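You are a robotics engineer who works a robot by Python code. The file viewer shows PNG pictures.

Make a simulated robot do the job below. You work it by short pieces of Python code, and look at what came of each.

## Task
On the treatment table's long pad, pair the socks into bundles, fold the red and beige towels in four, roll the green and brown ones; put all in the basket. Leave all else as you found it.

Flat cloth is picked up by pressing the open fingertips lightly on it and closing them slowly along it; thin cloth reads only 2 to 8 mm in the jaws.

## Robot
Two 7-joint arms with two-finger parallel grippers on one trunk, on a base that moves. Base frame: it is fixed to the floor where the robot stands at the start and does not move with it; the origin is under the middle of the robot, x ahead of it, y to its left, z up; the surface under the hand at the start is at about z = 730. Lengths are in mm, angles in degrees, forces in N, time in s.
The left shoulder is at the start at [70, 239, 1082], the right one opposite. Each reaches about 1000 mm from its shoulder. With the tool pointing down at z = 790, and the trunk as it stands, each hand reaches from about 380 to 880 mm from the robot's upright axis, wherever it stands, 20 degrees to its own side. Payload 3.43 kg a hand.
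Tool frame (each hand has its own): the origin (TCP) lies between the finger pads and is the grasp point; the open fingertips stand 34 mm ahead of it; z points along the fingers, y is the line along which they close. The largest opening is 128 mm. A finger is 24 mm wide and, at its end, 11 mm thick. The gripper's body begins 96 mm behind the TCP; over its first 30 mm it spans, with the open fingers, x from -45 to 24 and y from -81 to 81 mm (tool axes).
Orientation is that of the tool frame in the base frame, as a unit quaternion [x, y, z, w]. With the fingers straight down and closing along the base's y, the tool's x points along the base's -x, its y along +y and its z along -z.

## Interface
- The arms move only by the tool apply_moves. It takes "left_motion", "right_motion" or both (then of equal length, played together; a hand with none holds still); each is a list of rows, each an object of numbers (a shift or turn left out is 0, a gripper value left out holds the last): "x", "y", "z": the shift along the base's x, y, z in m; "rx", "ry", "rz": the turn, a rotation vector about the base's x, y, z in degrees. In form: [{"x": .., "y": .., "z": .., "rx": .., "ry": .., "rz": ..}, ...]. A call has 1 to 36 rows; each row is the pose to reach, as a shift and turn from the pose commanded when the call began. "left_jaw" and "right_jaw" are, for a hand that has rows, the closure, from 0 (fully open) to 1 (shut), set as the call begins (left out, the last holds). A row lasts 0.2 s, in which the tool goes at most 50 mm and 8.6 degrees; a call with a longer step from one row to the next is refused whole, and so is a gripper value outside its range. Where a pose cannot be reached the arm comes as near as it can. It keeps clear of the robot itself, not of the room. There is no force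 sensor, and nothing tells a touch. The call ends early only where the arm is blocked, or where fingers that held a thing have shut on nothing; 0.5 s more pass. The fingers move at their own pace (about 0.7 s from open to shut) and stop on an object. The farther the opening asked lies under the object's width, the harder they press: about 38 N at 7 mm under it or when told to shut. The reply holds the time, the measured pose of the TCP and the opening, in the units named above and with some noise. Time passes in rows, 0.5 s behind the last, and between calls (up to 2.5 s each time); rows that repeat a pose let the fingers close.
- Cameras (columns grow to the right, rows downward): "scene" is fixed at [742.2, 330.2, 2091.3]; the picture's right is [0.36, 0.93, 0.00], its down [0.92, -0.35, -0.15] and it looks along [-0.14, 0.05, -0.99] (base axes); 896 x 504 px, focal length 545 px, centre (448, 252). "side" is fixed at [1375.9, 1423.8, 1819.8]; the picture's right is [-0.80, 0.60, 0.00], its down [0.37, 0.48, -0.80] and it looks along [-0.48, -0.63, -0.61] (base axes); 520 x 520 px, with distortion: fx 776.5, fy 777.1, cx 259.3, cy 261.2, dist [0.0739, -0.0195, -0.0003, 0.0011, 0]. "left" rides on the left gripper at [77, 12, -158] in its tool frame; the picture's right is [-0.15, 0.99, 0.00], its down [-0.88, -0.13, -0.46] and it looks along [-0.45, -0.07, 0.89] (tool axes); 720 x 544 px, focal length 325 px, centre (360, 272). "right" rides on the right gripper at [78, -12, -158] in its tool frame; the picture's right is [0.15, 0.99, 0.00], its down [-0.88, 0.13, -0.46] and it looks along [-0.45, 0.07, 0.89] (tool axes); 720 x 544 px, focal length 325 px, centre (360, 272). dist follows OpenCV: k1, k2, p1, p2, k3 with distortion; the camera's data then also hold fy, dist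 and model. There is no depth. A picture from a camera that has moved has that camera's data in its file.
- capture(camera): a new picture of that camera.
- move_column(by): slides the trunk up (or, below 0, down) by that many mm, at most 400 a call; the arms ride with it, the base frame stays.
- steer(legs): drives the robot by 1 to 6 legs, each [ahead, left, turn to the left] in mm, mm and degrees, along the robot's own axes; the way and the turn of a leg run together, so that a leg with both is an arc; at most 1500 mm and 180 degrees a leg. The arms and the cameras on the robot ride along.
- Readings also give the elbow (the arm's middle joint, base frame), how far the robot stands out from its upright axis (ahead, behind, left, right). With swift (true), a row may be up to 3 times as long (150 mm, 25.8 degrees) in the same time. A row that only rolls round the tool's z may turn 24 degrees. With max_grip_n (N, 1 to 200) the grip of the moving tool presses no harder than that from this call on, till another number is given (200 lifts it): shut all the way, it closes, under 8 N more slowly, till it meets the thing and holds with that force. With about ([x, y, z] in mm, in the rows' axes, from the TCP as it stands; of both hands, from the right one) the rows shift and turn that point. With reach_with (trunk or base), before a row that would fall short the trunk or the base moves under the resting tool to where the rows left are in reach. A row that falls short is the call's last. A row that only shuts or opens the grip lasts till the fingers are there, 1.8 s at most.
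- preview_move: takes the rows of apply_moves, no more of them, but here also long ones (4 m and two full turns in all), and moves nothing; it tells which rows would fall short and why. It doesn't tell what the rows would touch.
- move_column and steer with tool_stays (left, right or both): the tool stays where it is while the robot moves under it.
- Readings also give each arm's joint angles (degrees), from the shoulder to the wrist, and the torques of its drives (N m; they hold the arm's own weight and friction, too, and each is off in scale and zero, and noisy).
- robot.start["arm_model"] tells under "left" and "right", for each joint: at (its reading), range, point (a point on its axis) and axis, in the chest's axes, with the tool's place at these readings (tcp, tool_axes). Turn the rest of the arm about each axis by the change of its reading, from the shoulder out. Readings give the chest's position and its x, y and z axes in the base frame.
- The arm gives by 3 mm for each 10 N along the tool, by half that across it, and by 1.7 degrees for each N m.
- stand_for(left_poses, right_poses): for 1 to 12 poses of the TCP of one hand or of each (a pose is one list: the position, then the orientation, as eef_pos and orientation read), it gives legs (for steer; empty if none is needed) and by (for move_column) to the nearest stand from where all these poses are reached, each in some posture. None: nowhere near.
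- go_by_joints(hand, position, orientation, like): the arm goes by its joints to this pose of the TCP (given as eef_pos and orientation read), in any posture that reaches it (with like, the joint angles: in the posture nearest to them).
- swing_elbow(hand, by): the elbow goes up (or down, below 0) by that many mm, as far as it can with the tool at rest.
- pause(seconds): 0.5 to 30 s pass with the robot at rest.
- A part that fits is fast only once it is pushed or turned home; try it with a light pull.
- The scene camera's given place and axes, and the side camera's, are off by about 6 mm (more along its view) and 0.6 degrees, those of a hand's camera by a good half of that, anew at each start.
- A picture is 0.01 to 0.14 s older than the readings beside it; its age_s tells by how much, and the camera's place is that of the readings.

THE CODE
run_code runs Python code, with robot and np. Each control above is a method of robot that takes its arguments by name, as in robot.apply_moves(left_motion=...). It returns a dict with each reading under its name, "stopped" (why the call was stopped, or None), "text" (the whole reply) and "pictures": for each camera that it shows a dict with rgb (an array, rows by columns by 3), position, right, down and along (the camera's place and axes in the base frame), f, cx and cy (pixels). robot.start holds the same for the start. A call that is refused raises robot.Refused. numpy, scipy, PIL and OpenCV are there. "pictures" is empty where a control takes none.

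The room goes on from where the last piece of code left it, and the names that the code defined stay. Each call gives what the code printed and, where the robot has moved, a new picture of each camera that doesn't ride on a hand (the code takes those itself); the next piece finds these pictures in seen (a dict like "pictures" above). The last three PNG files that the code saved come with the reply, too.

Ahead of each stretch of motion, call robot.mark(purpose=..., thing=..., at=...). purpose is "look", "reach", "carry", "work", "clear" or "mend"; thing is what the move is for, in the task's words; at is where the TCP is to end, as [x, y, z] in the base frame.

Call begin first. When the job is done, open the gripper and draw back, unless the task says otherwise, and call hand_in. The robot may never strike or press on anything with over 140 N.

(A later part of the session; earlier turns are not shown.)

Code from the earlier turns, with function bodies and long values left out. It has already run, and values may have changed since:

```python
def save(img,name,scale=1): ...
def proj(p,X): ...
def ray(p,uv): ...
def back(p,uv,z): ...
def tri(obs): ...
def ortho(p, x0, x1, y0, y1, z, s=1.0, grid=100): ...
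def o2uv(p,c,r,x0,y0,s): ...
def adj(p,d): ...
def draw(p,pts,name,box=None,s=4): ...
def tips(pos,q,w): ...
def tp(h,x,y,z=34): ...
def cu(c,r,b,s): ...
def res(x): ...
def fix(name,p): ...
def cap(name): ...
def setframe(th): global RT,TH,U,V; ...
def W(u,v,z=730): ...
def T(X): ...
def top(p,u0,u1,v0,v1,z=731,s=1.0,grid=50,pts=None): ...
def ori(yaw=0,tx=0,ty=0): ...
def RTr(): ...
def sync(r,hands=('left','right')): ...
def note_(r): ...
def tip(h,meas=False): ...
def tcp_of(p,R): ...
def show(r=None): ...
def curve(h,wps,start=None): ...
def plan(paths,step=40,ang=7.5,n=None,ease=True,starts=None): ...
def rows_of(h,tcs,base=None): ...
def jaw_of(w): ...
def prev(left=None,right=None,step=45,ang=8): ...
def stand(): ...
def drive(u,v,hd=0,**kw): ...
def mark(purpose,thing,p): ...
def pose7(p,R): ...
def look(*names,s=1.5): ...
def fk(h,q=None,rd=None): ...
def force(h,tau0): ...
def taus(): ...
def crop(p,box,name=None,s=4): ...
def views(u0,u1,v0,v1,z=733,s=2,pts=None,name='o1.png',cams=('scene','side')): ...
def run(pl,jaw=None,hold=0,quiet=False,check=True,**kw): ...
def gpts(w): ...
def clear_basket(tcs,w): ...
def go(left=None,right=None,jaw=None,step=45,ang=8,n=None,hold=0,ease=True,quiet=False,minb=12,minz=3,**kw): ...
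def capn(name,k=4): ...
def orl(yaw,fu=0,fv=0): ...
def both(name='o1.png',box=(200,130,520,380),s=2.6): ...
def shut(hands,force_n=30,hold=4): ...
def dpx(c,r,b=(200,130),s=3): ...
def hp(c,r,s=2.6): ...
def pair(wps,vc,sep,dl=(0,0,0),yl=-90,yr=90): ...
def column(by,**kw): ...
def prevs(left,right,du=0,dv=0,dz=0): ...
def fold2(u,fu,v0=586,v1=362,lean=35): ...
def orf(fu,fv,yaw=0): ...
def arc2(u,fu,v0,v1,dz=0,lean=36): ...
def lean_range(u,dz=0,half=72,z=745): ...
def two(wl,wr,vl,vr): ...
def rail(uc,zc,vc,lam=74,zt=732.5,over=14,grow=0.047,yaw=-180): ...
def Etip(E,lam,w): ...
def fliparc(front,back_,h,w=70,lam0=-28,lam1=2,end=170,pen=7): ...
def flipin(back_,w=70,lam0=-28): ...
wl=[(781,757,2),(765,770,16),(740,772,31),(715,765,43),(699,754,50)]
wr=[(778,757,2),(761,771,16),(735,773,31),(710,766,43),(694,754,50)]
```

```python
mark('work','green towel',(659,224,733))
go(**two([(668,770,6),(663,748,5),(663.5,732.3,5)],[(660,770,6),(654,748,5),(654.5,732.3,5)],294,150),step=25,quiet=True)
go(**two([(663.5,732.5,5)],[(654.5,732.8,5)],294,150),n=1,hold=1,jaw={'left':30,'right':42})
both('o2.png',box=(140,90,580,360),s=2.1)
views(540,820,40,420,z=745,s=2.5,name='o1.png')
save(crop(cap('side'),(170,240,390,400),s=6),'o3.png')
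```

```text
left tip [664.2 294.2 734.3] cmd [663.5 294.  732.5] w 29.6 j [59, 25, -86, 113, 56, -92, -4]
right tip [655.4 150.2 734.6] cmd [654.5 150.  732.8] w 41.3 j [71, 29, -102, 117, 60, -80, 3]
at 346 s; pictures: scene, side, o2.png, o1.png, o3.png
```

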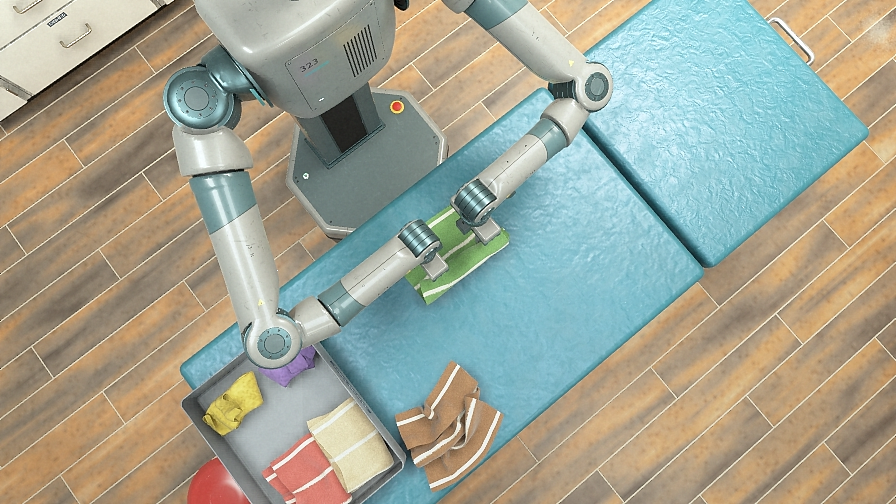

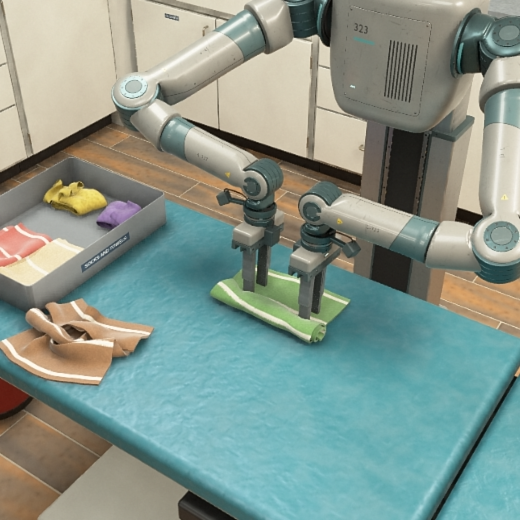

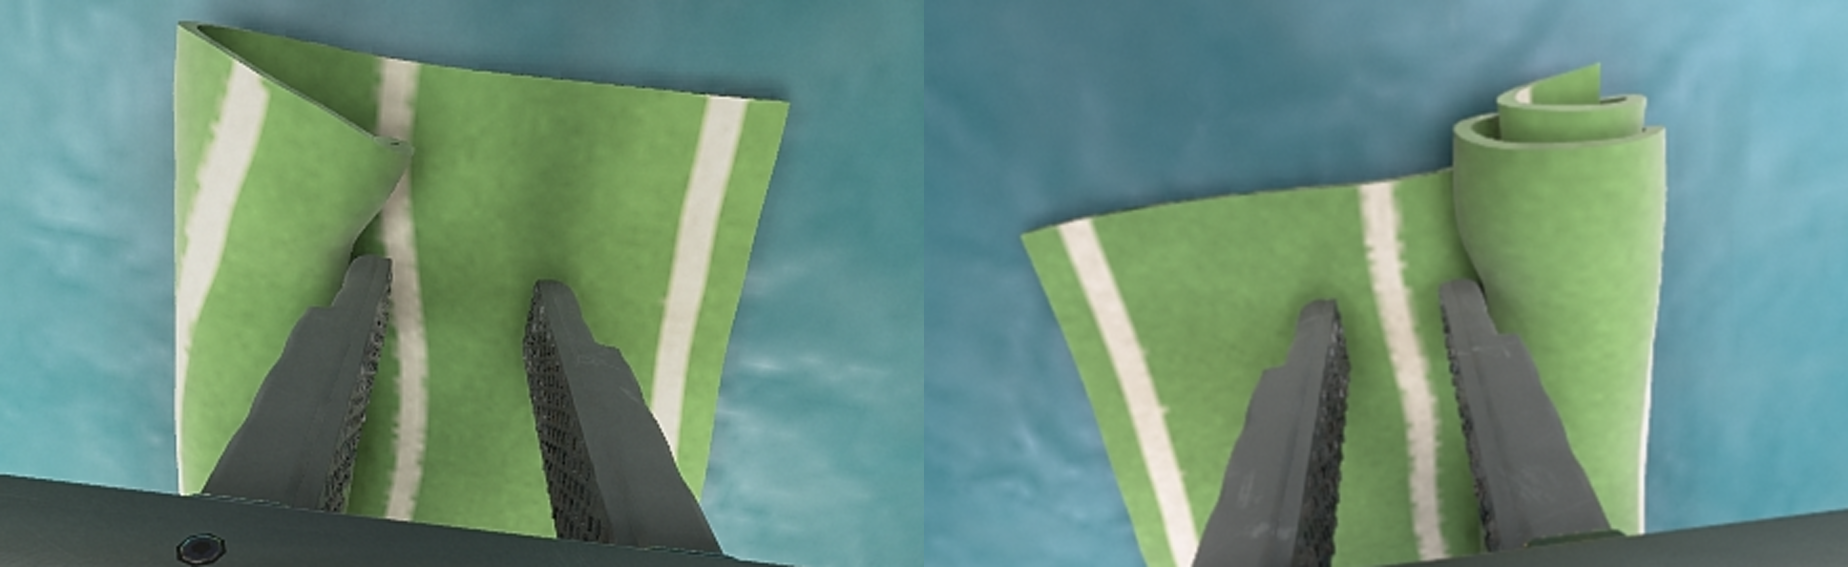

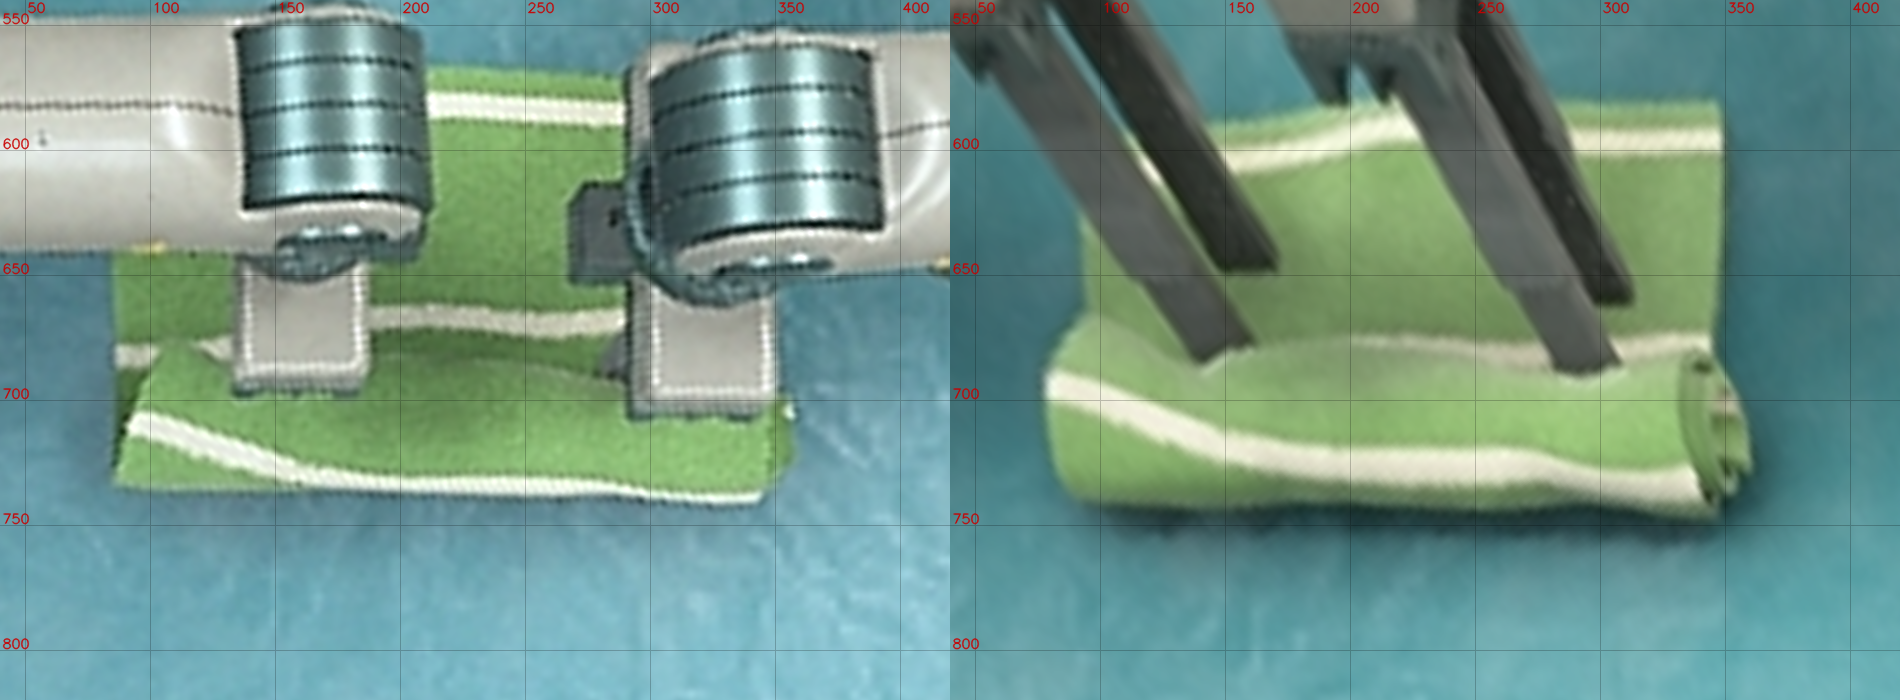

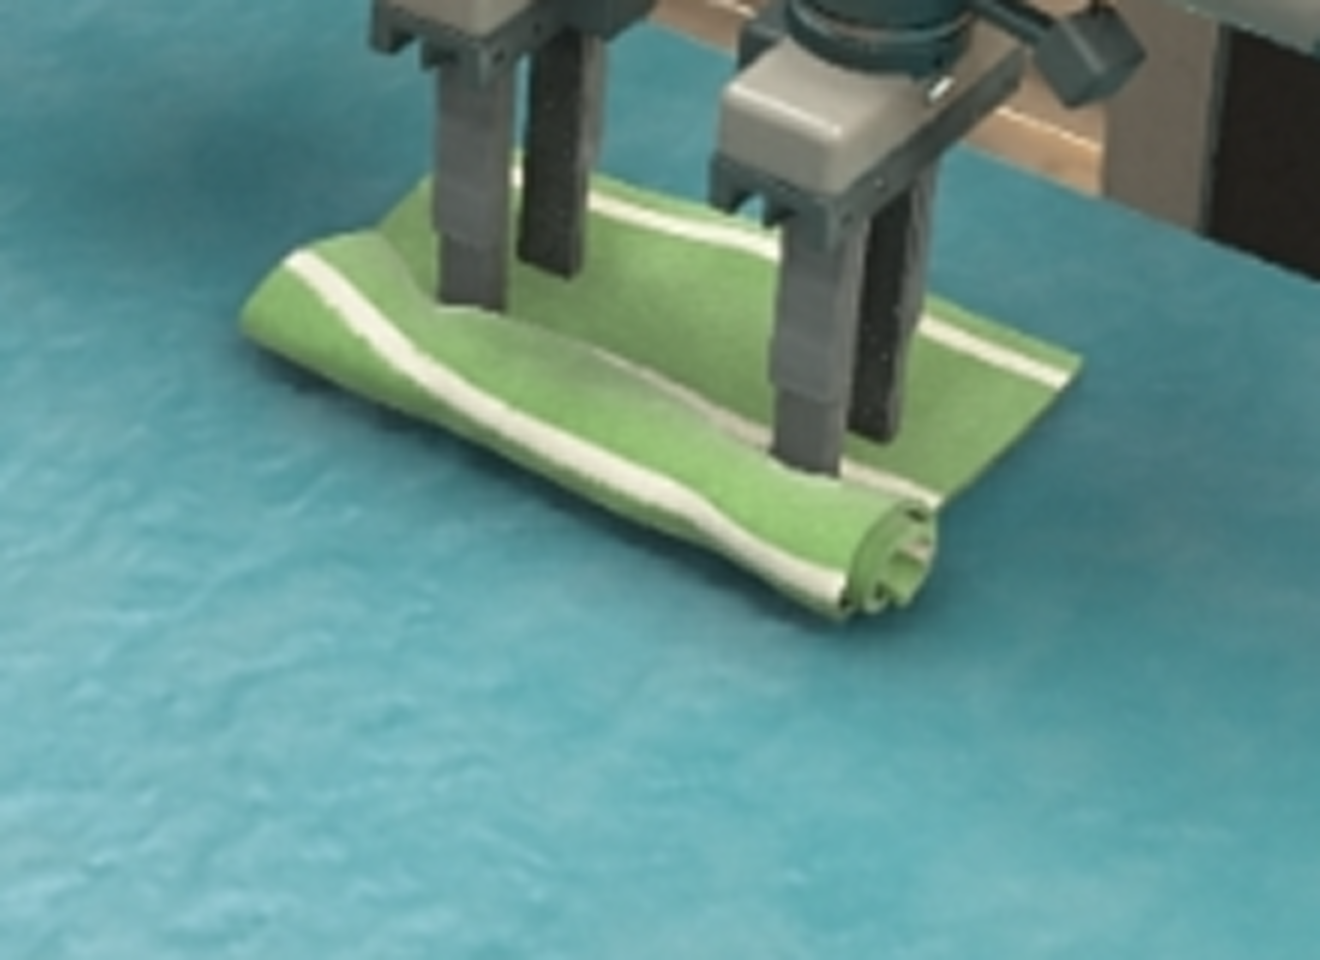

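```python
mark('reach','green towel',(729,223,737))
go(**two([(660,750,5),(672,780,0),(716,783,-12),(731,764,-15),(730,737.5,-15)],[(651,750,5),(666,780,0),(714,783,-12),(729,764,-15),(728,737.5,-15)],292,154),jaw={'left':32,'right':32},step=30)
both('o1.png',box=(140,110,580,380),s=2.1)
mark('work','green towel',(729,223,737))
shut(['left','right'],force_n=20)
both('o2.png',box=(140,110,580,380),s=2.1)
```

```text
left tip [729.9 291.  739.4] cmd [730.  292.  737.5] w 32.4 j [63, 18, -80, 82, 79, -94, -27]
right tip [727.4 154.1 739.8] cmd [728.  154.  737.5] w 31.6 j [73, 22, -96, 85, 89, -83, -27]
left tip [730.9 290.8 742.1] cmd [730.  292.  737.5] w 15.2 j [64, 18, -80, 83, 78, -94, -27]
right tip [727.1 154.4 741.2] cmd [728.  154.  737.5] w 13.7 j [73, 22, -96, 85, 89, -84, -26]
at 351 s; pictures: scene, side, o1.png, o2.png
```

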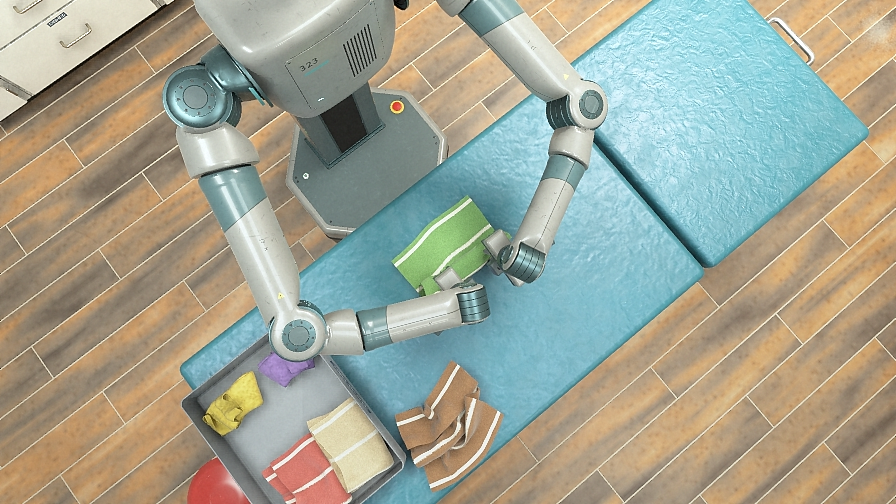

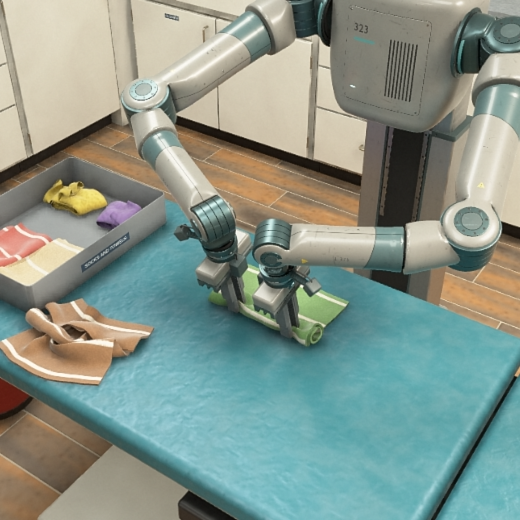

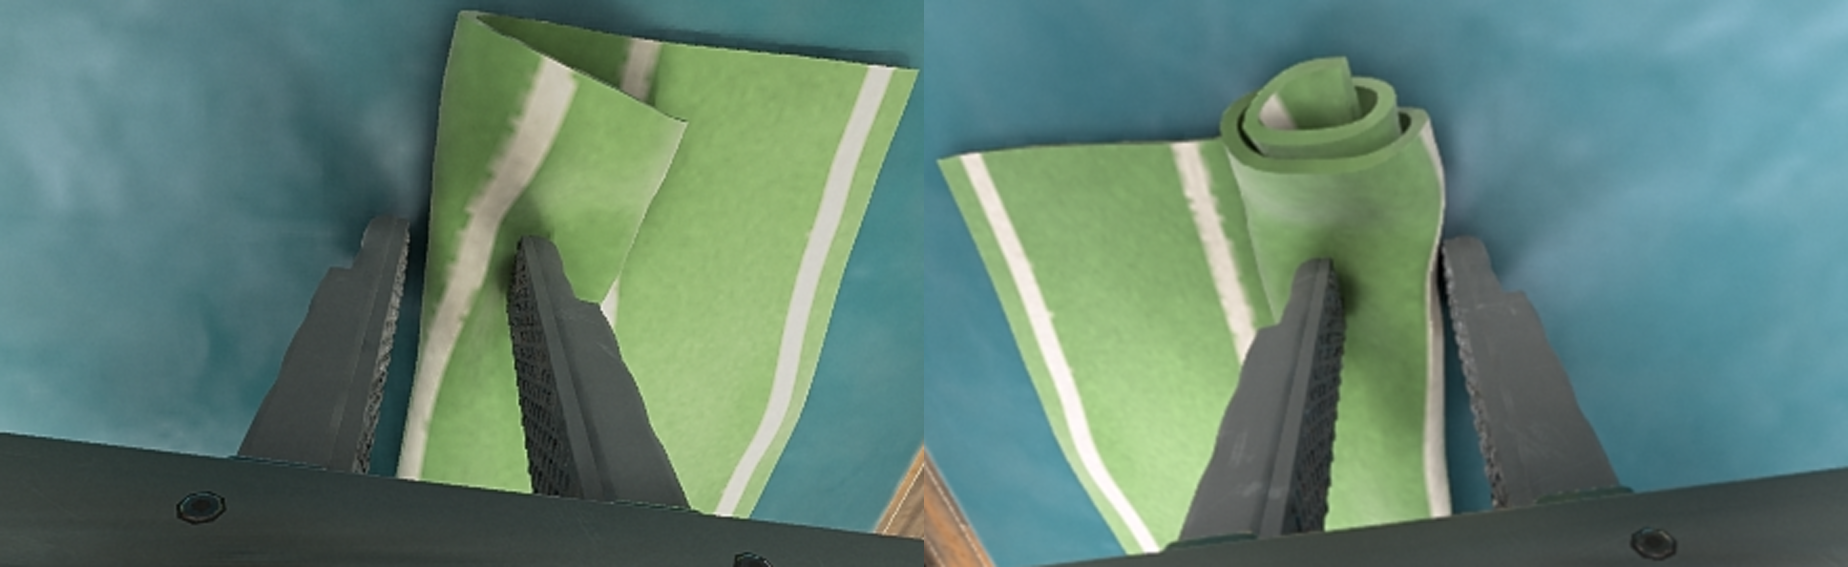

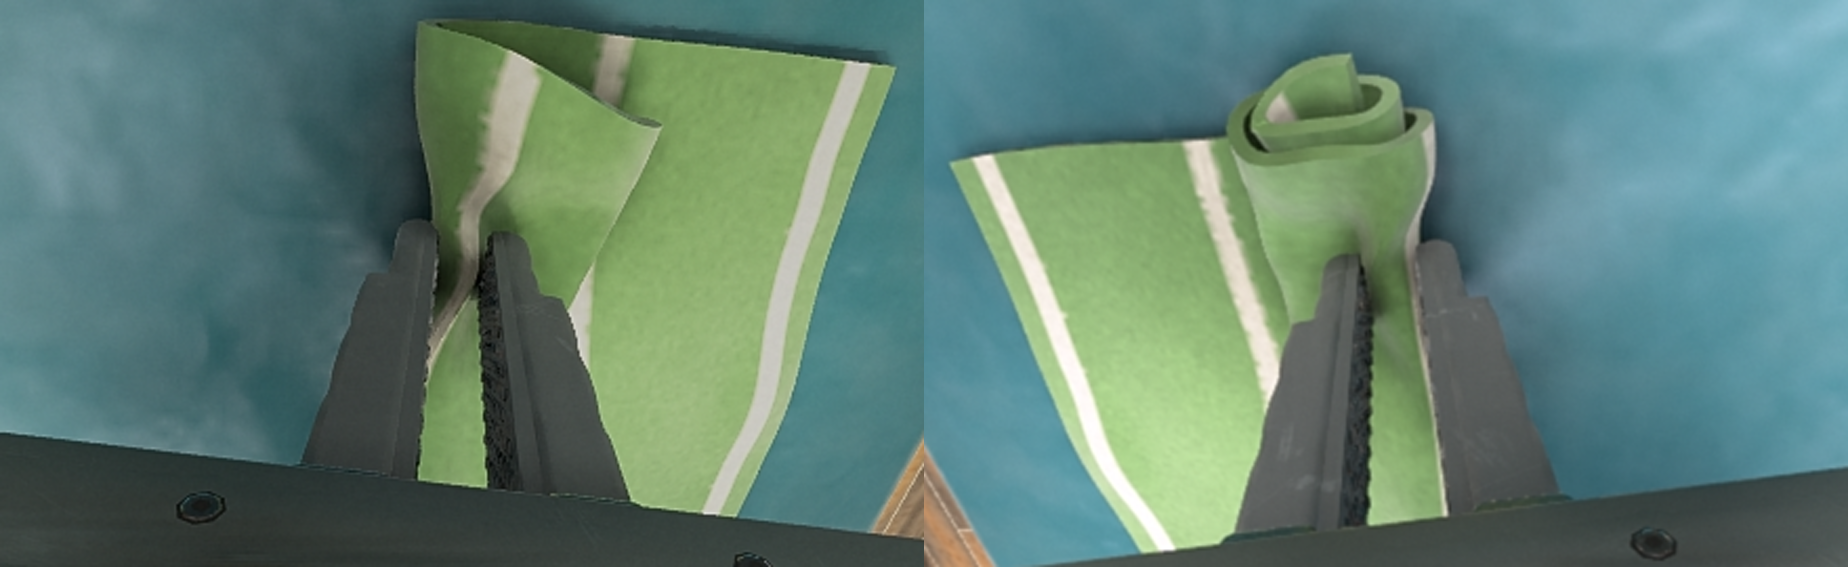

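```python
mark('work','green towel',(690,223,753))
wl=[(745,744,-14),(780,747,-9),(783,760,2),(766,773,16),(739,775,31),(712,768,43),(692,753,49)]
wr=[(a-2,b,c) for a,b,c in wl]
go(**two(wl,wr,292,154),step=25,ang=8)
both('o2.png',box=(200,110,540,330),s=2.7)
views(540,820,40,420,z=745,s=2.5,name='o1.png')
save(crop(cap('side'),(170,240,390,400),s=6),'o3.png')
```

```text
left tip [692.5 292.4 753.3] cmd [692. 292. 753.] w 10.9 j [53, 24, -104, 126, -2, -102, 12]
right tip [690.4 154.1 752.7] cmd [690. 154. 753.] w 8.6 j [64, 24, -118, 128, 2, -101, 25]
at 355 s; pictures: scene, side, o2.png, o1.png, o3.png
```

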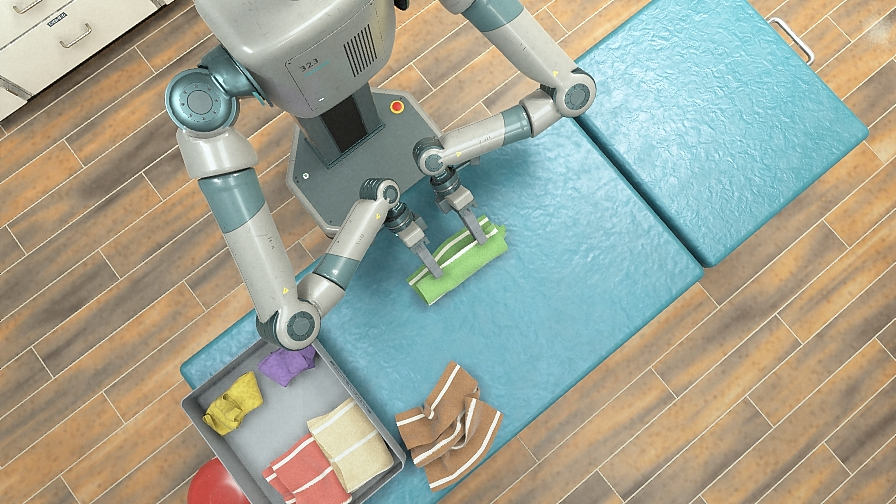

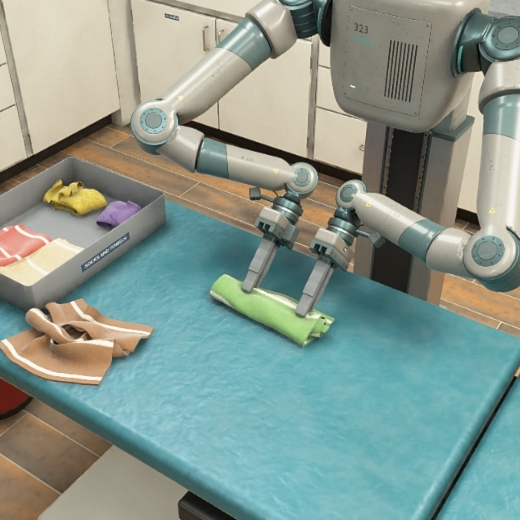

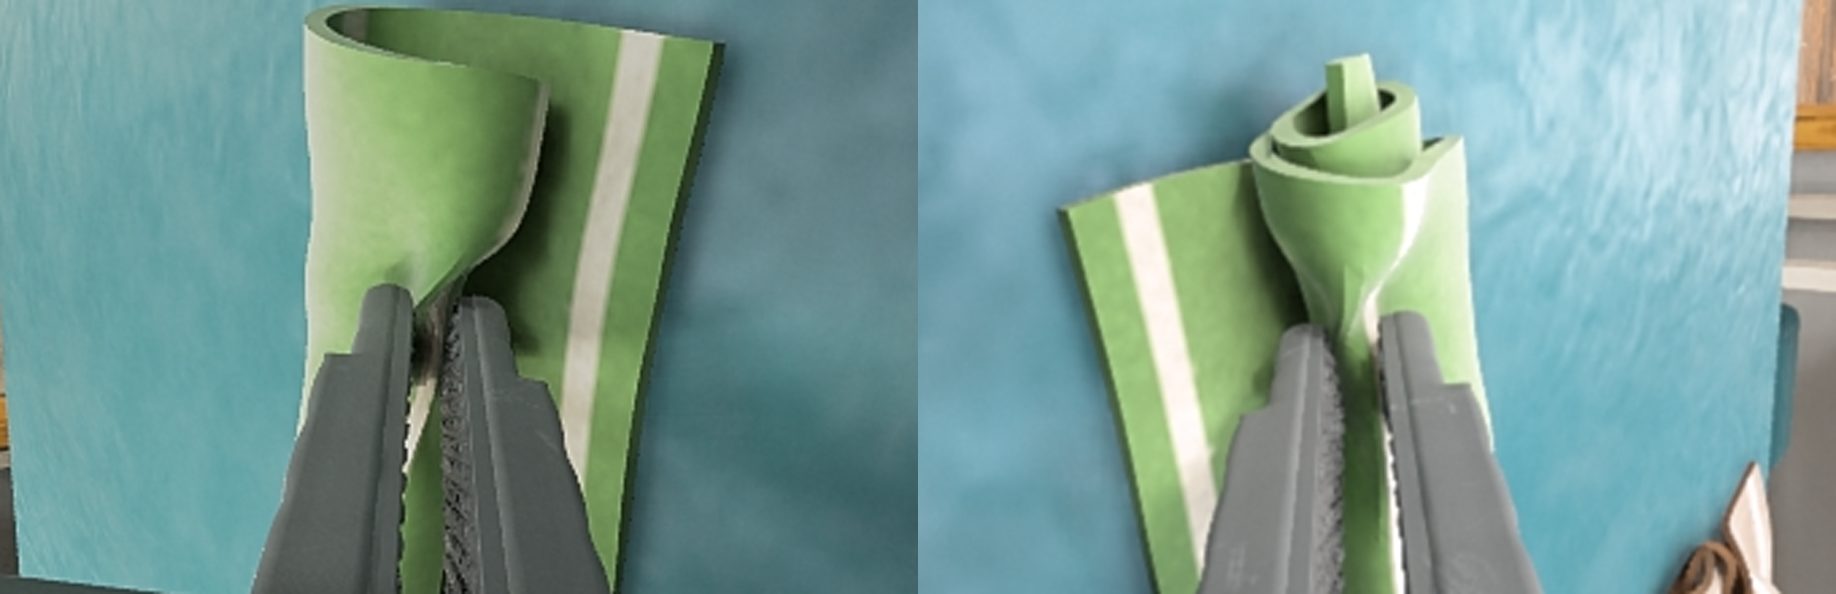

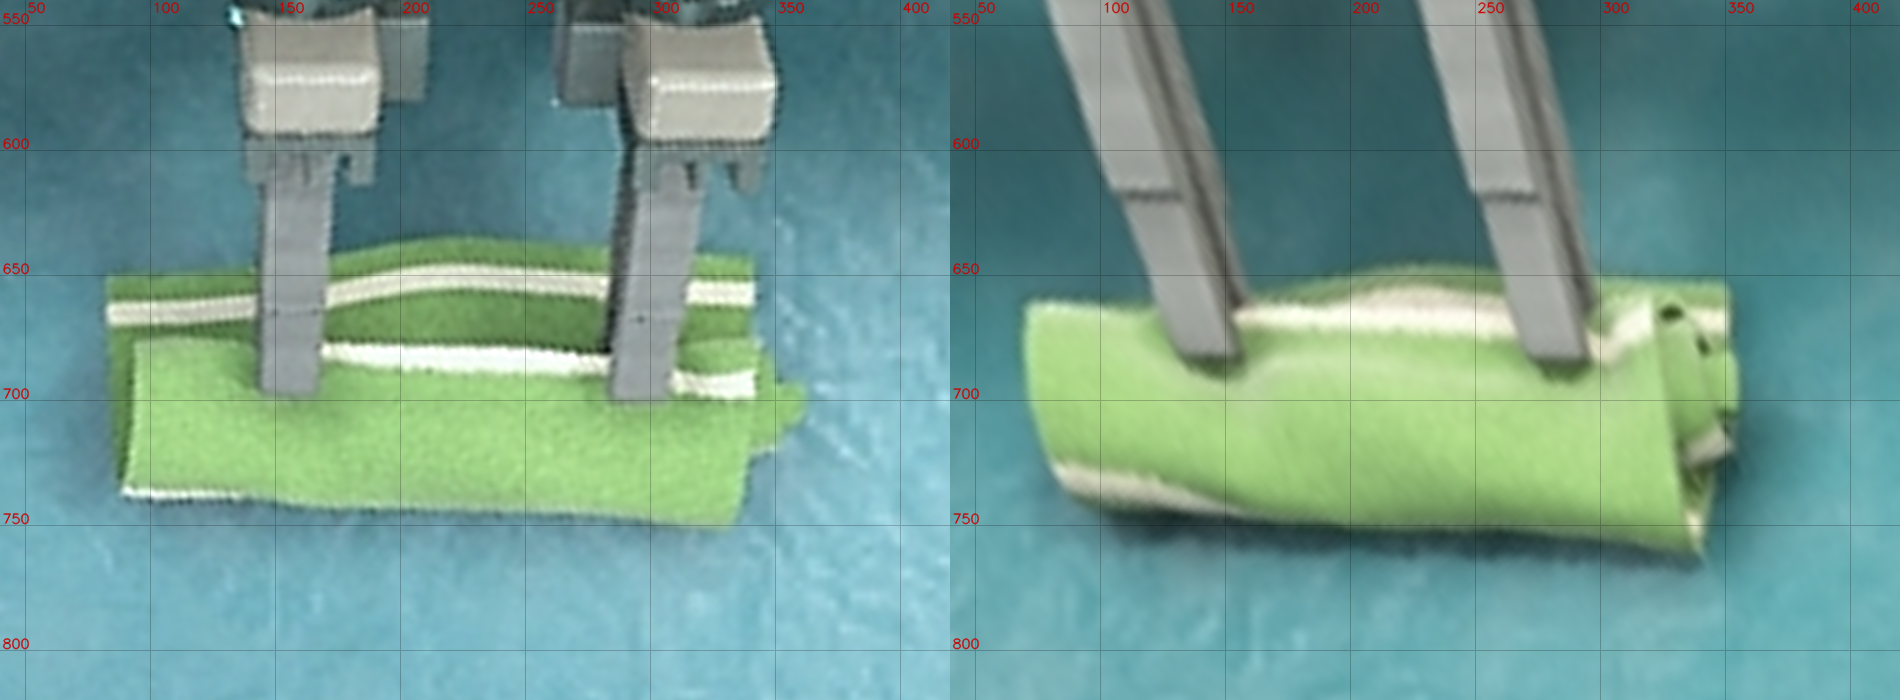

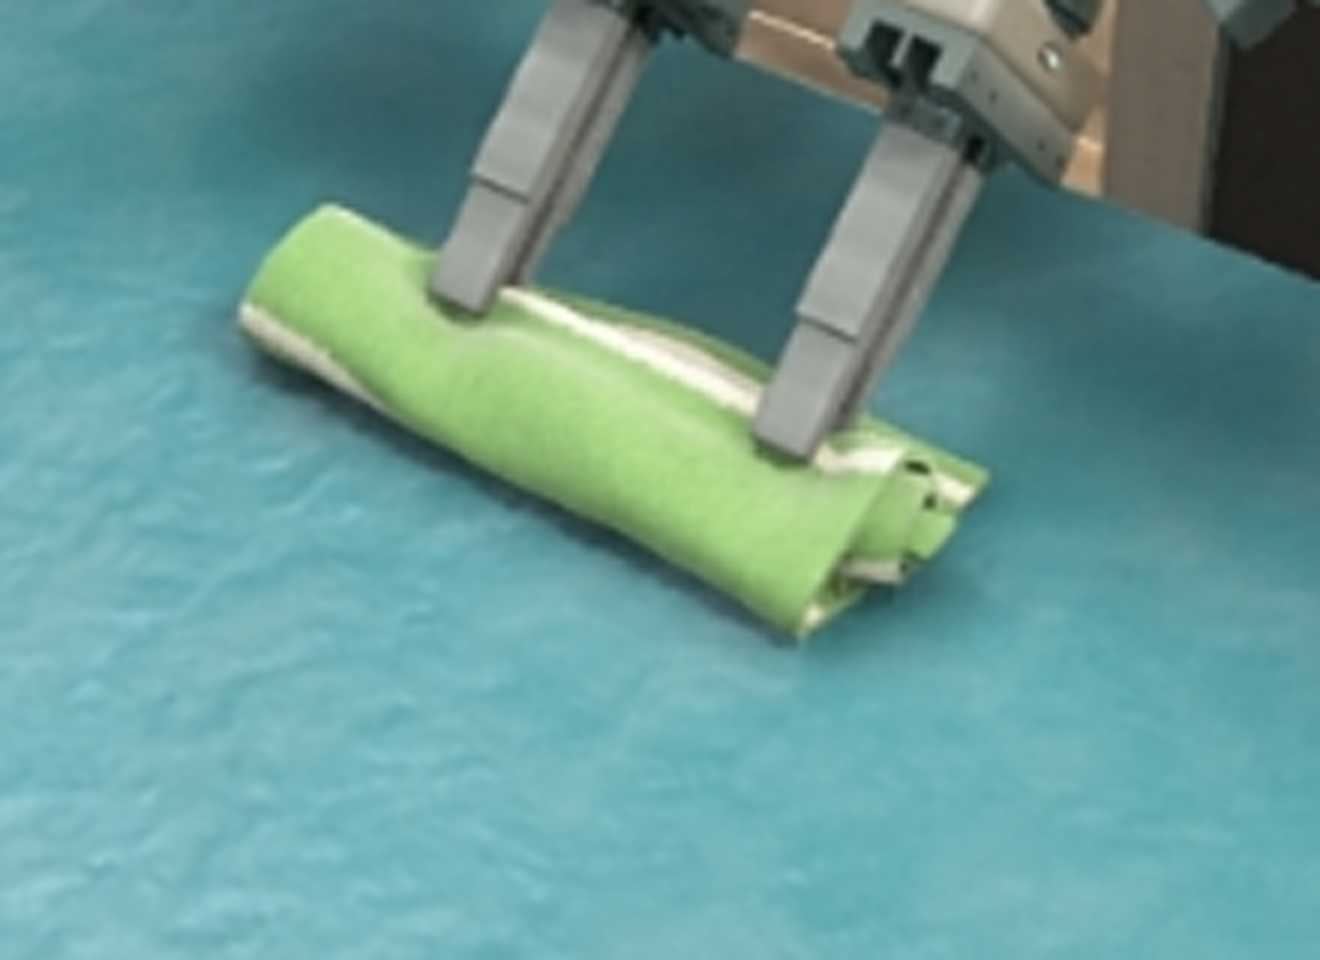

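```python
mark('clear','green towel',(668,223,785))
go(**two([(691,752,46)],[(689,752,46)],292,154),n=1,hold=1,jaw={'left':24,'right':22},quiet=True)
go(**two([(681,758,39),(673,772,27),(664,782,12)],[(679,758,39),(671,772,27),(662,782,12)],292,154),step=20)
both('o2.png',box=(140,70,580,340),s=2.1)
views(580,820,40,420,z=745,s=2.5,name='o1.png')
save(crop(cap('side'),(170,240,390,400),s=6),'o3.png')
```

```text
left tip [663.9 292.4 781.6] cmd [664. 292. 782.] w 24.2 j [60, 25, -84, 122, 52, -98, 2]
right tip [662.1 153.6 780.8] cmd [662. 154. 782.] w 22.6 j [74, 29, -100, 124, 56, -86, 9]
at 358 s; pictures: scene, side, o2.png, o1.png, o3.png
```

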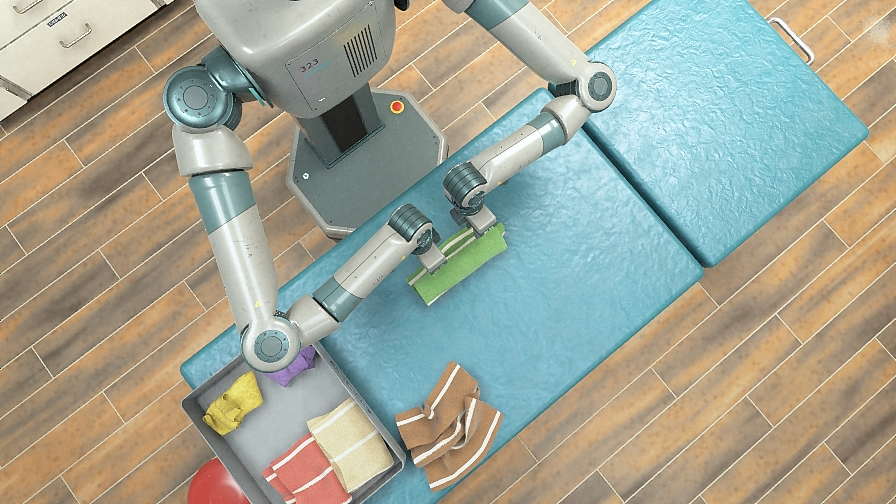

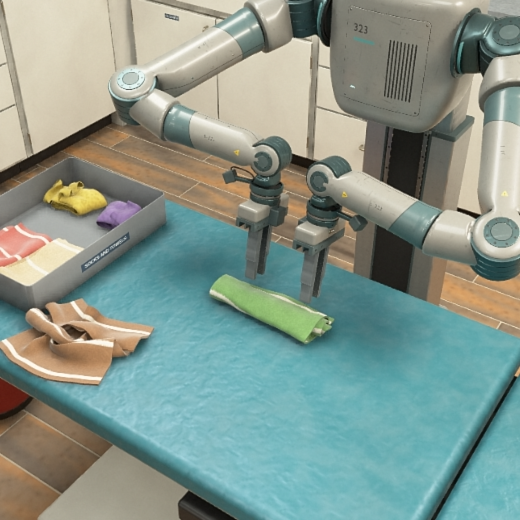

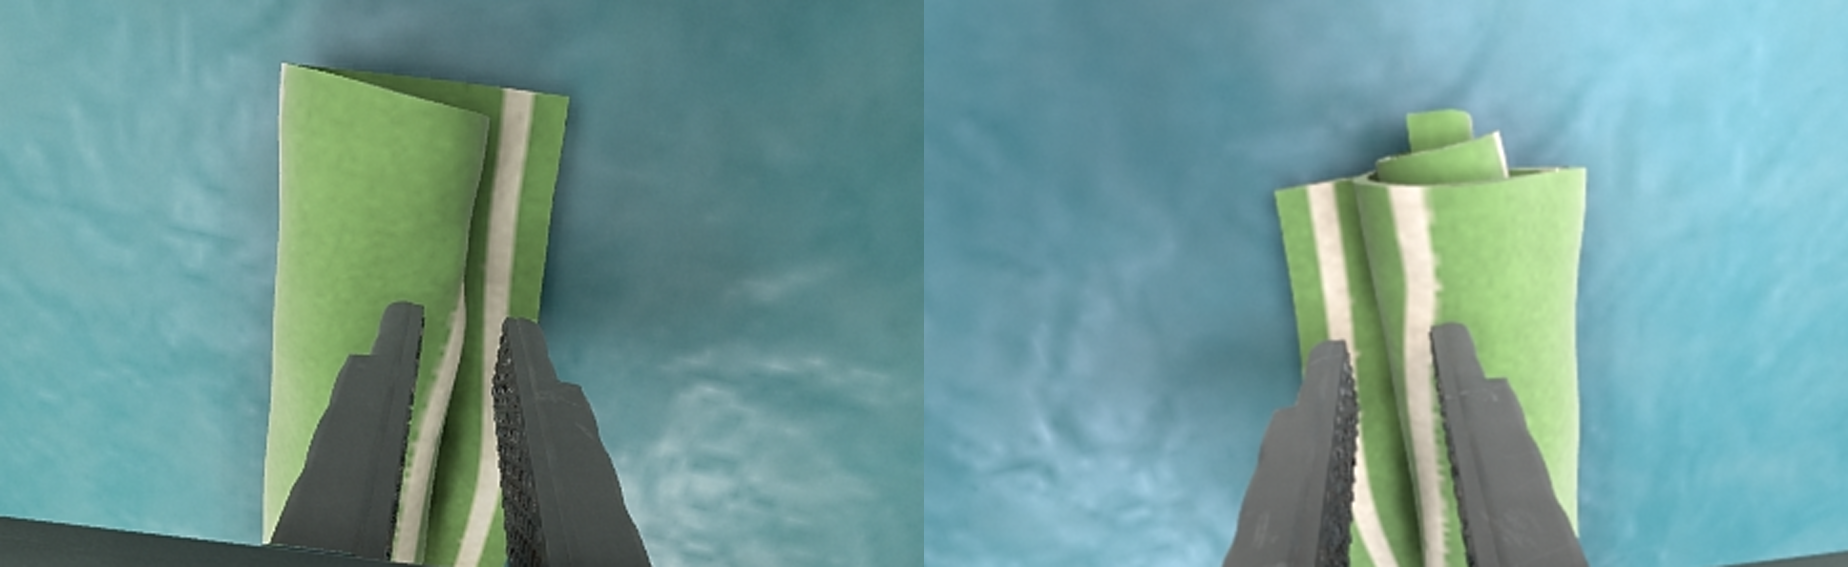

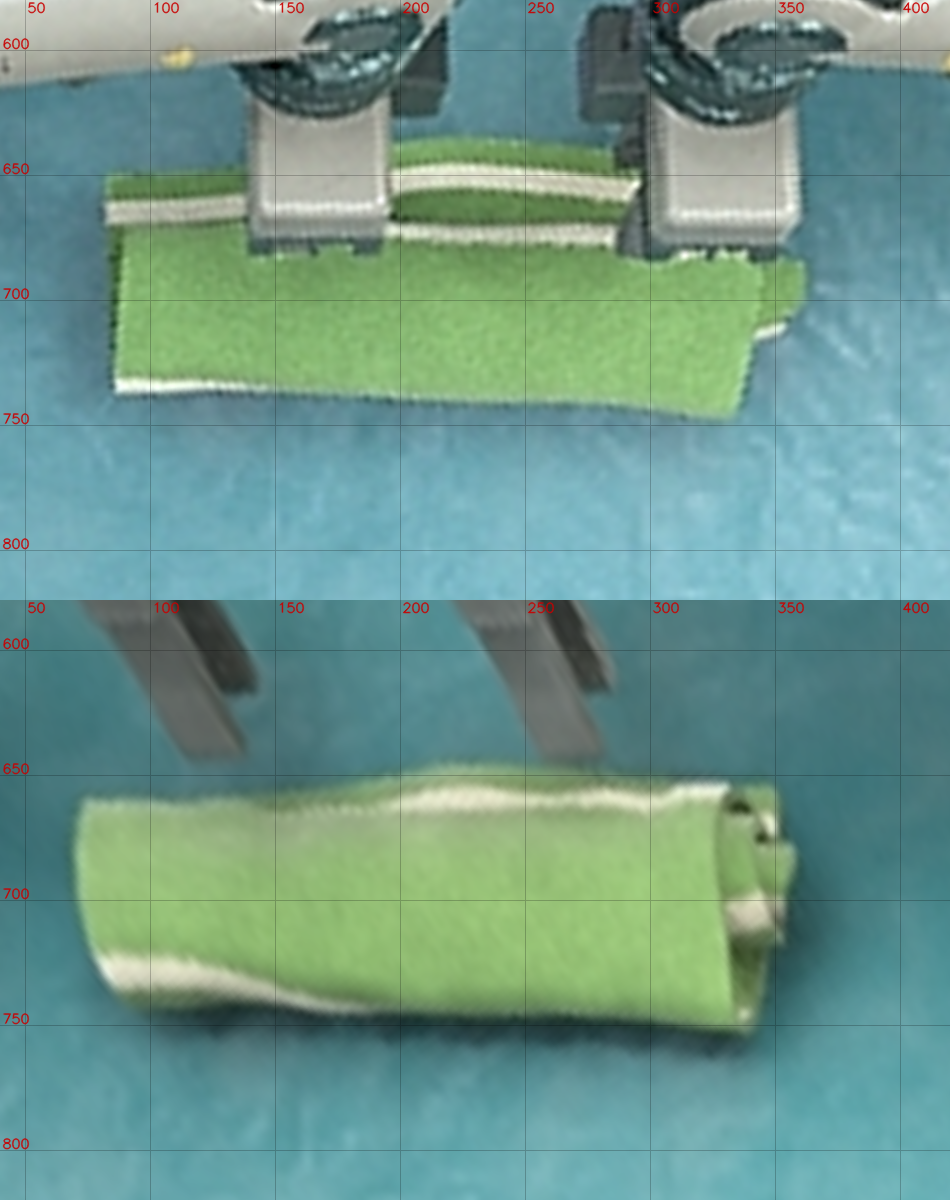

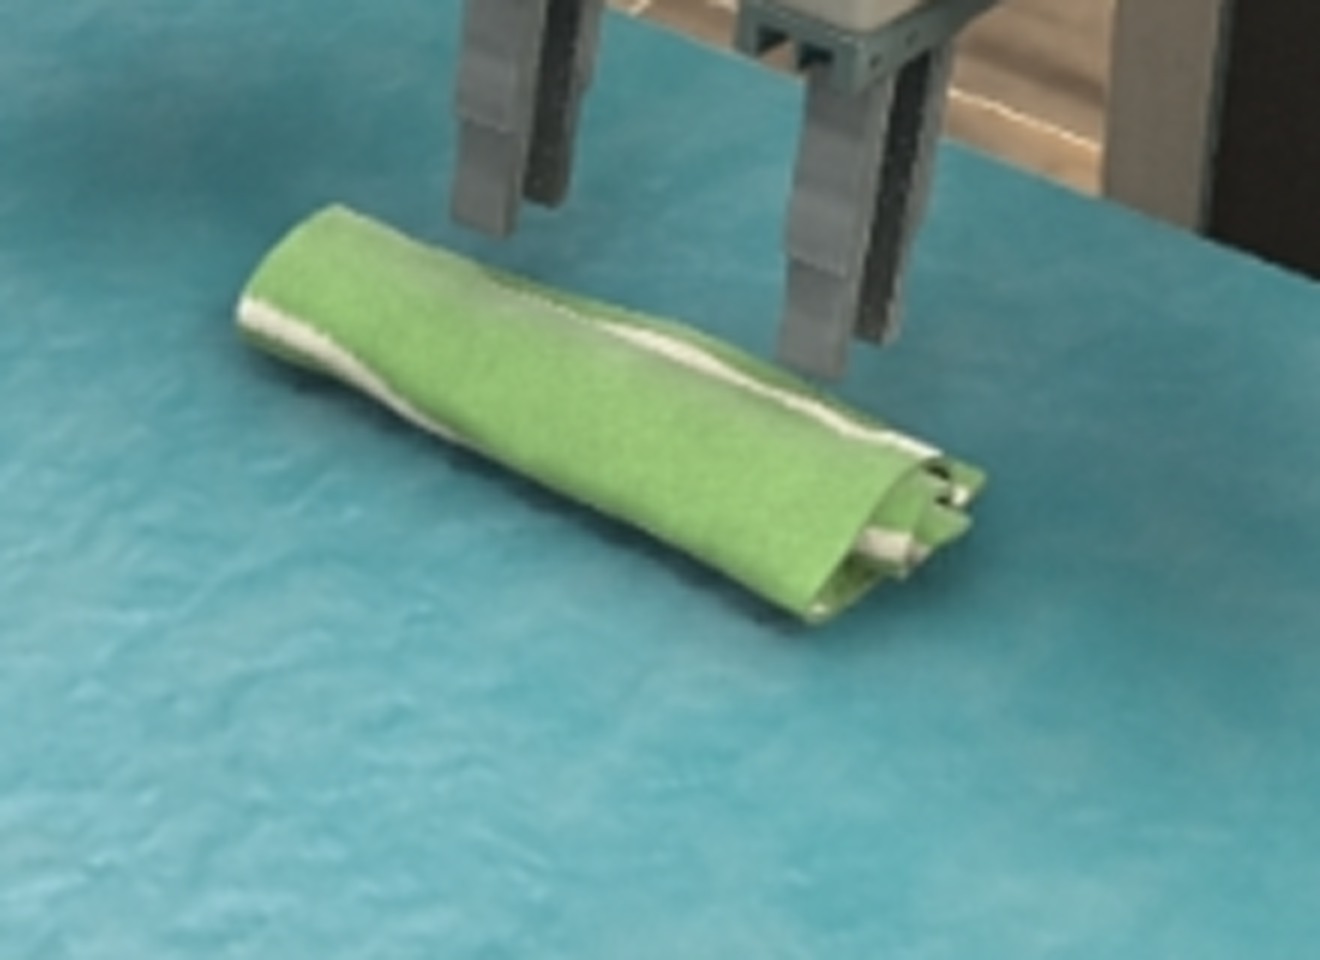

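```python
mark('work','green towel',(655,231,733))
go(**two([(656,765,6),(654,748,5),(655,732,5)],[(655,765,6),(654,748,5),(655,732,5)],296,166),step=20,jaw={'left':0,'right':0},max_grip_n=30)
both('o1.png',box=(140,110,580,380),s=2.1)
go(**two([(655,732.6,5)],[(655,732.6,5)],296,166),n=1,hold=2,jaw={'left':43,'right':37})
both('o2.png',box=(140,70,580,340),s=2.1)
views(580,820,40,420,z=745,s=2.5,name='o3.png')
```

```text
left tip [655.  296.6 734.1] cmd [655. 296. 732.] w 0.0 j [57, 25, -84, 115, 54, -94, -4]
right tip [654.3 166.1 734. ] cmd [655. 166. 732.] w 0.0 j [70, 27, -101, 116, 60, -81, 4]
left tip [656.5 296.4 733.8] cmd [655.  296.  732.6] w 42.5 j [57, 25, -84, 115, 54, -93, -4]
right tip [656.4 166.4 734. ] cmd [655.  166.  732.6] w 36.3 j [70, 27, -101, 116, 59, -81, 4]
at 360 s; pictures: scene, side, o1.png, o2.png, o3.png
```

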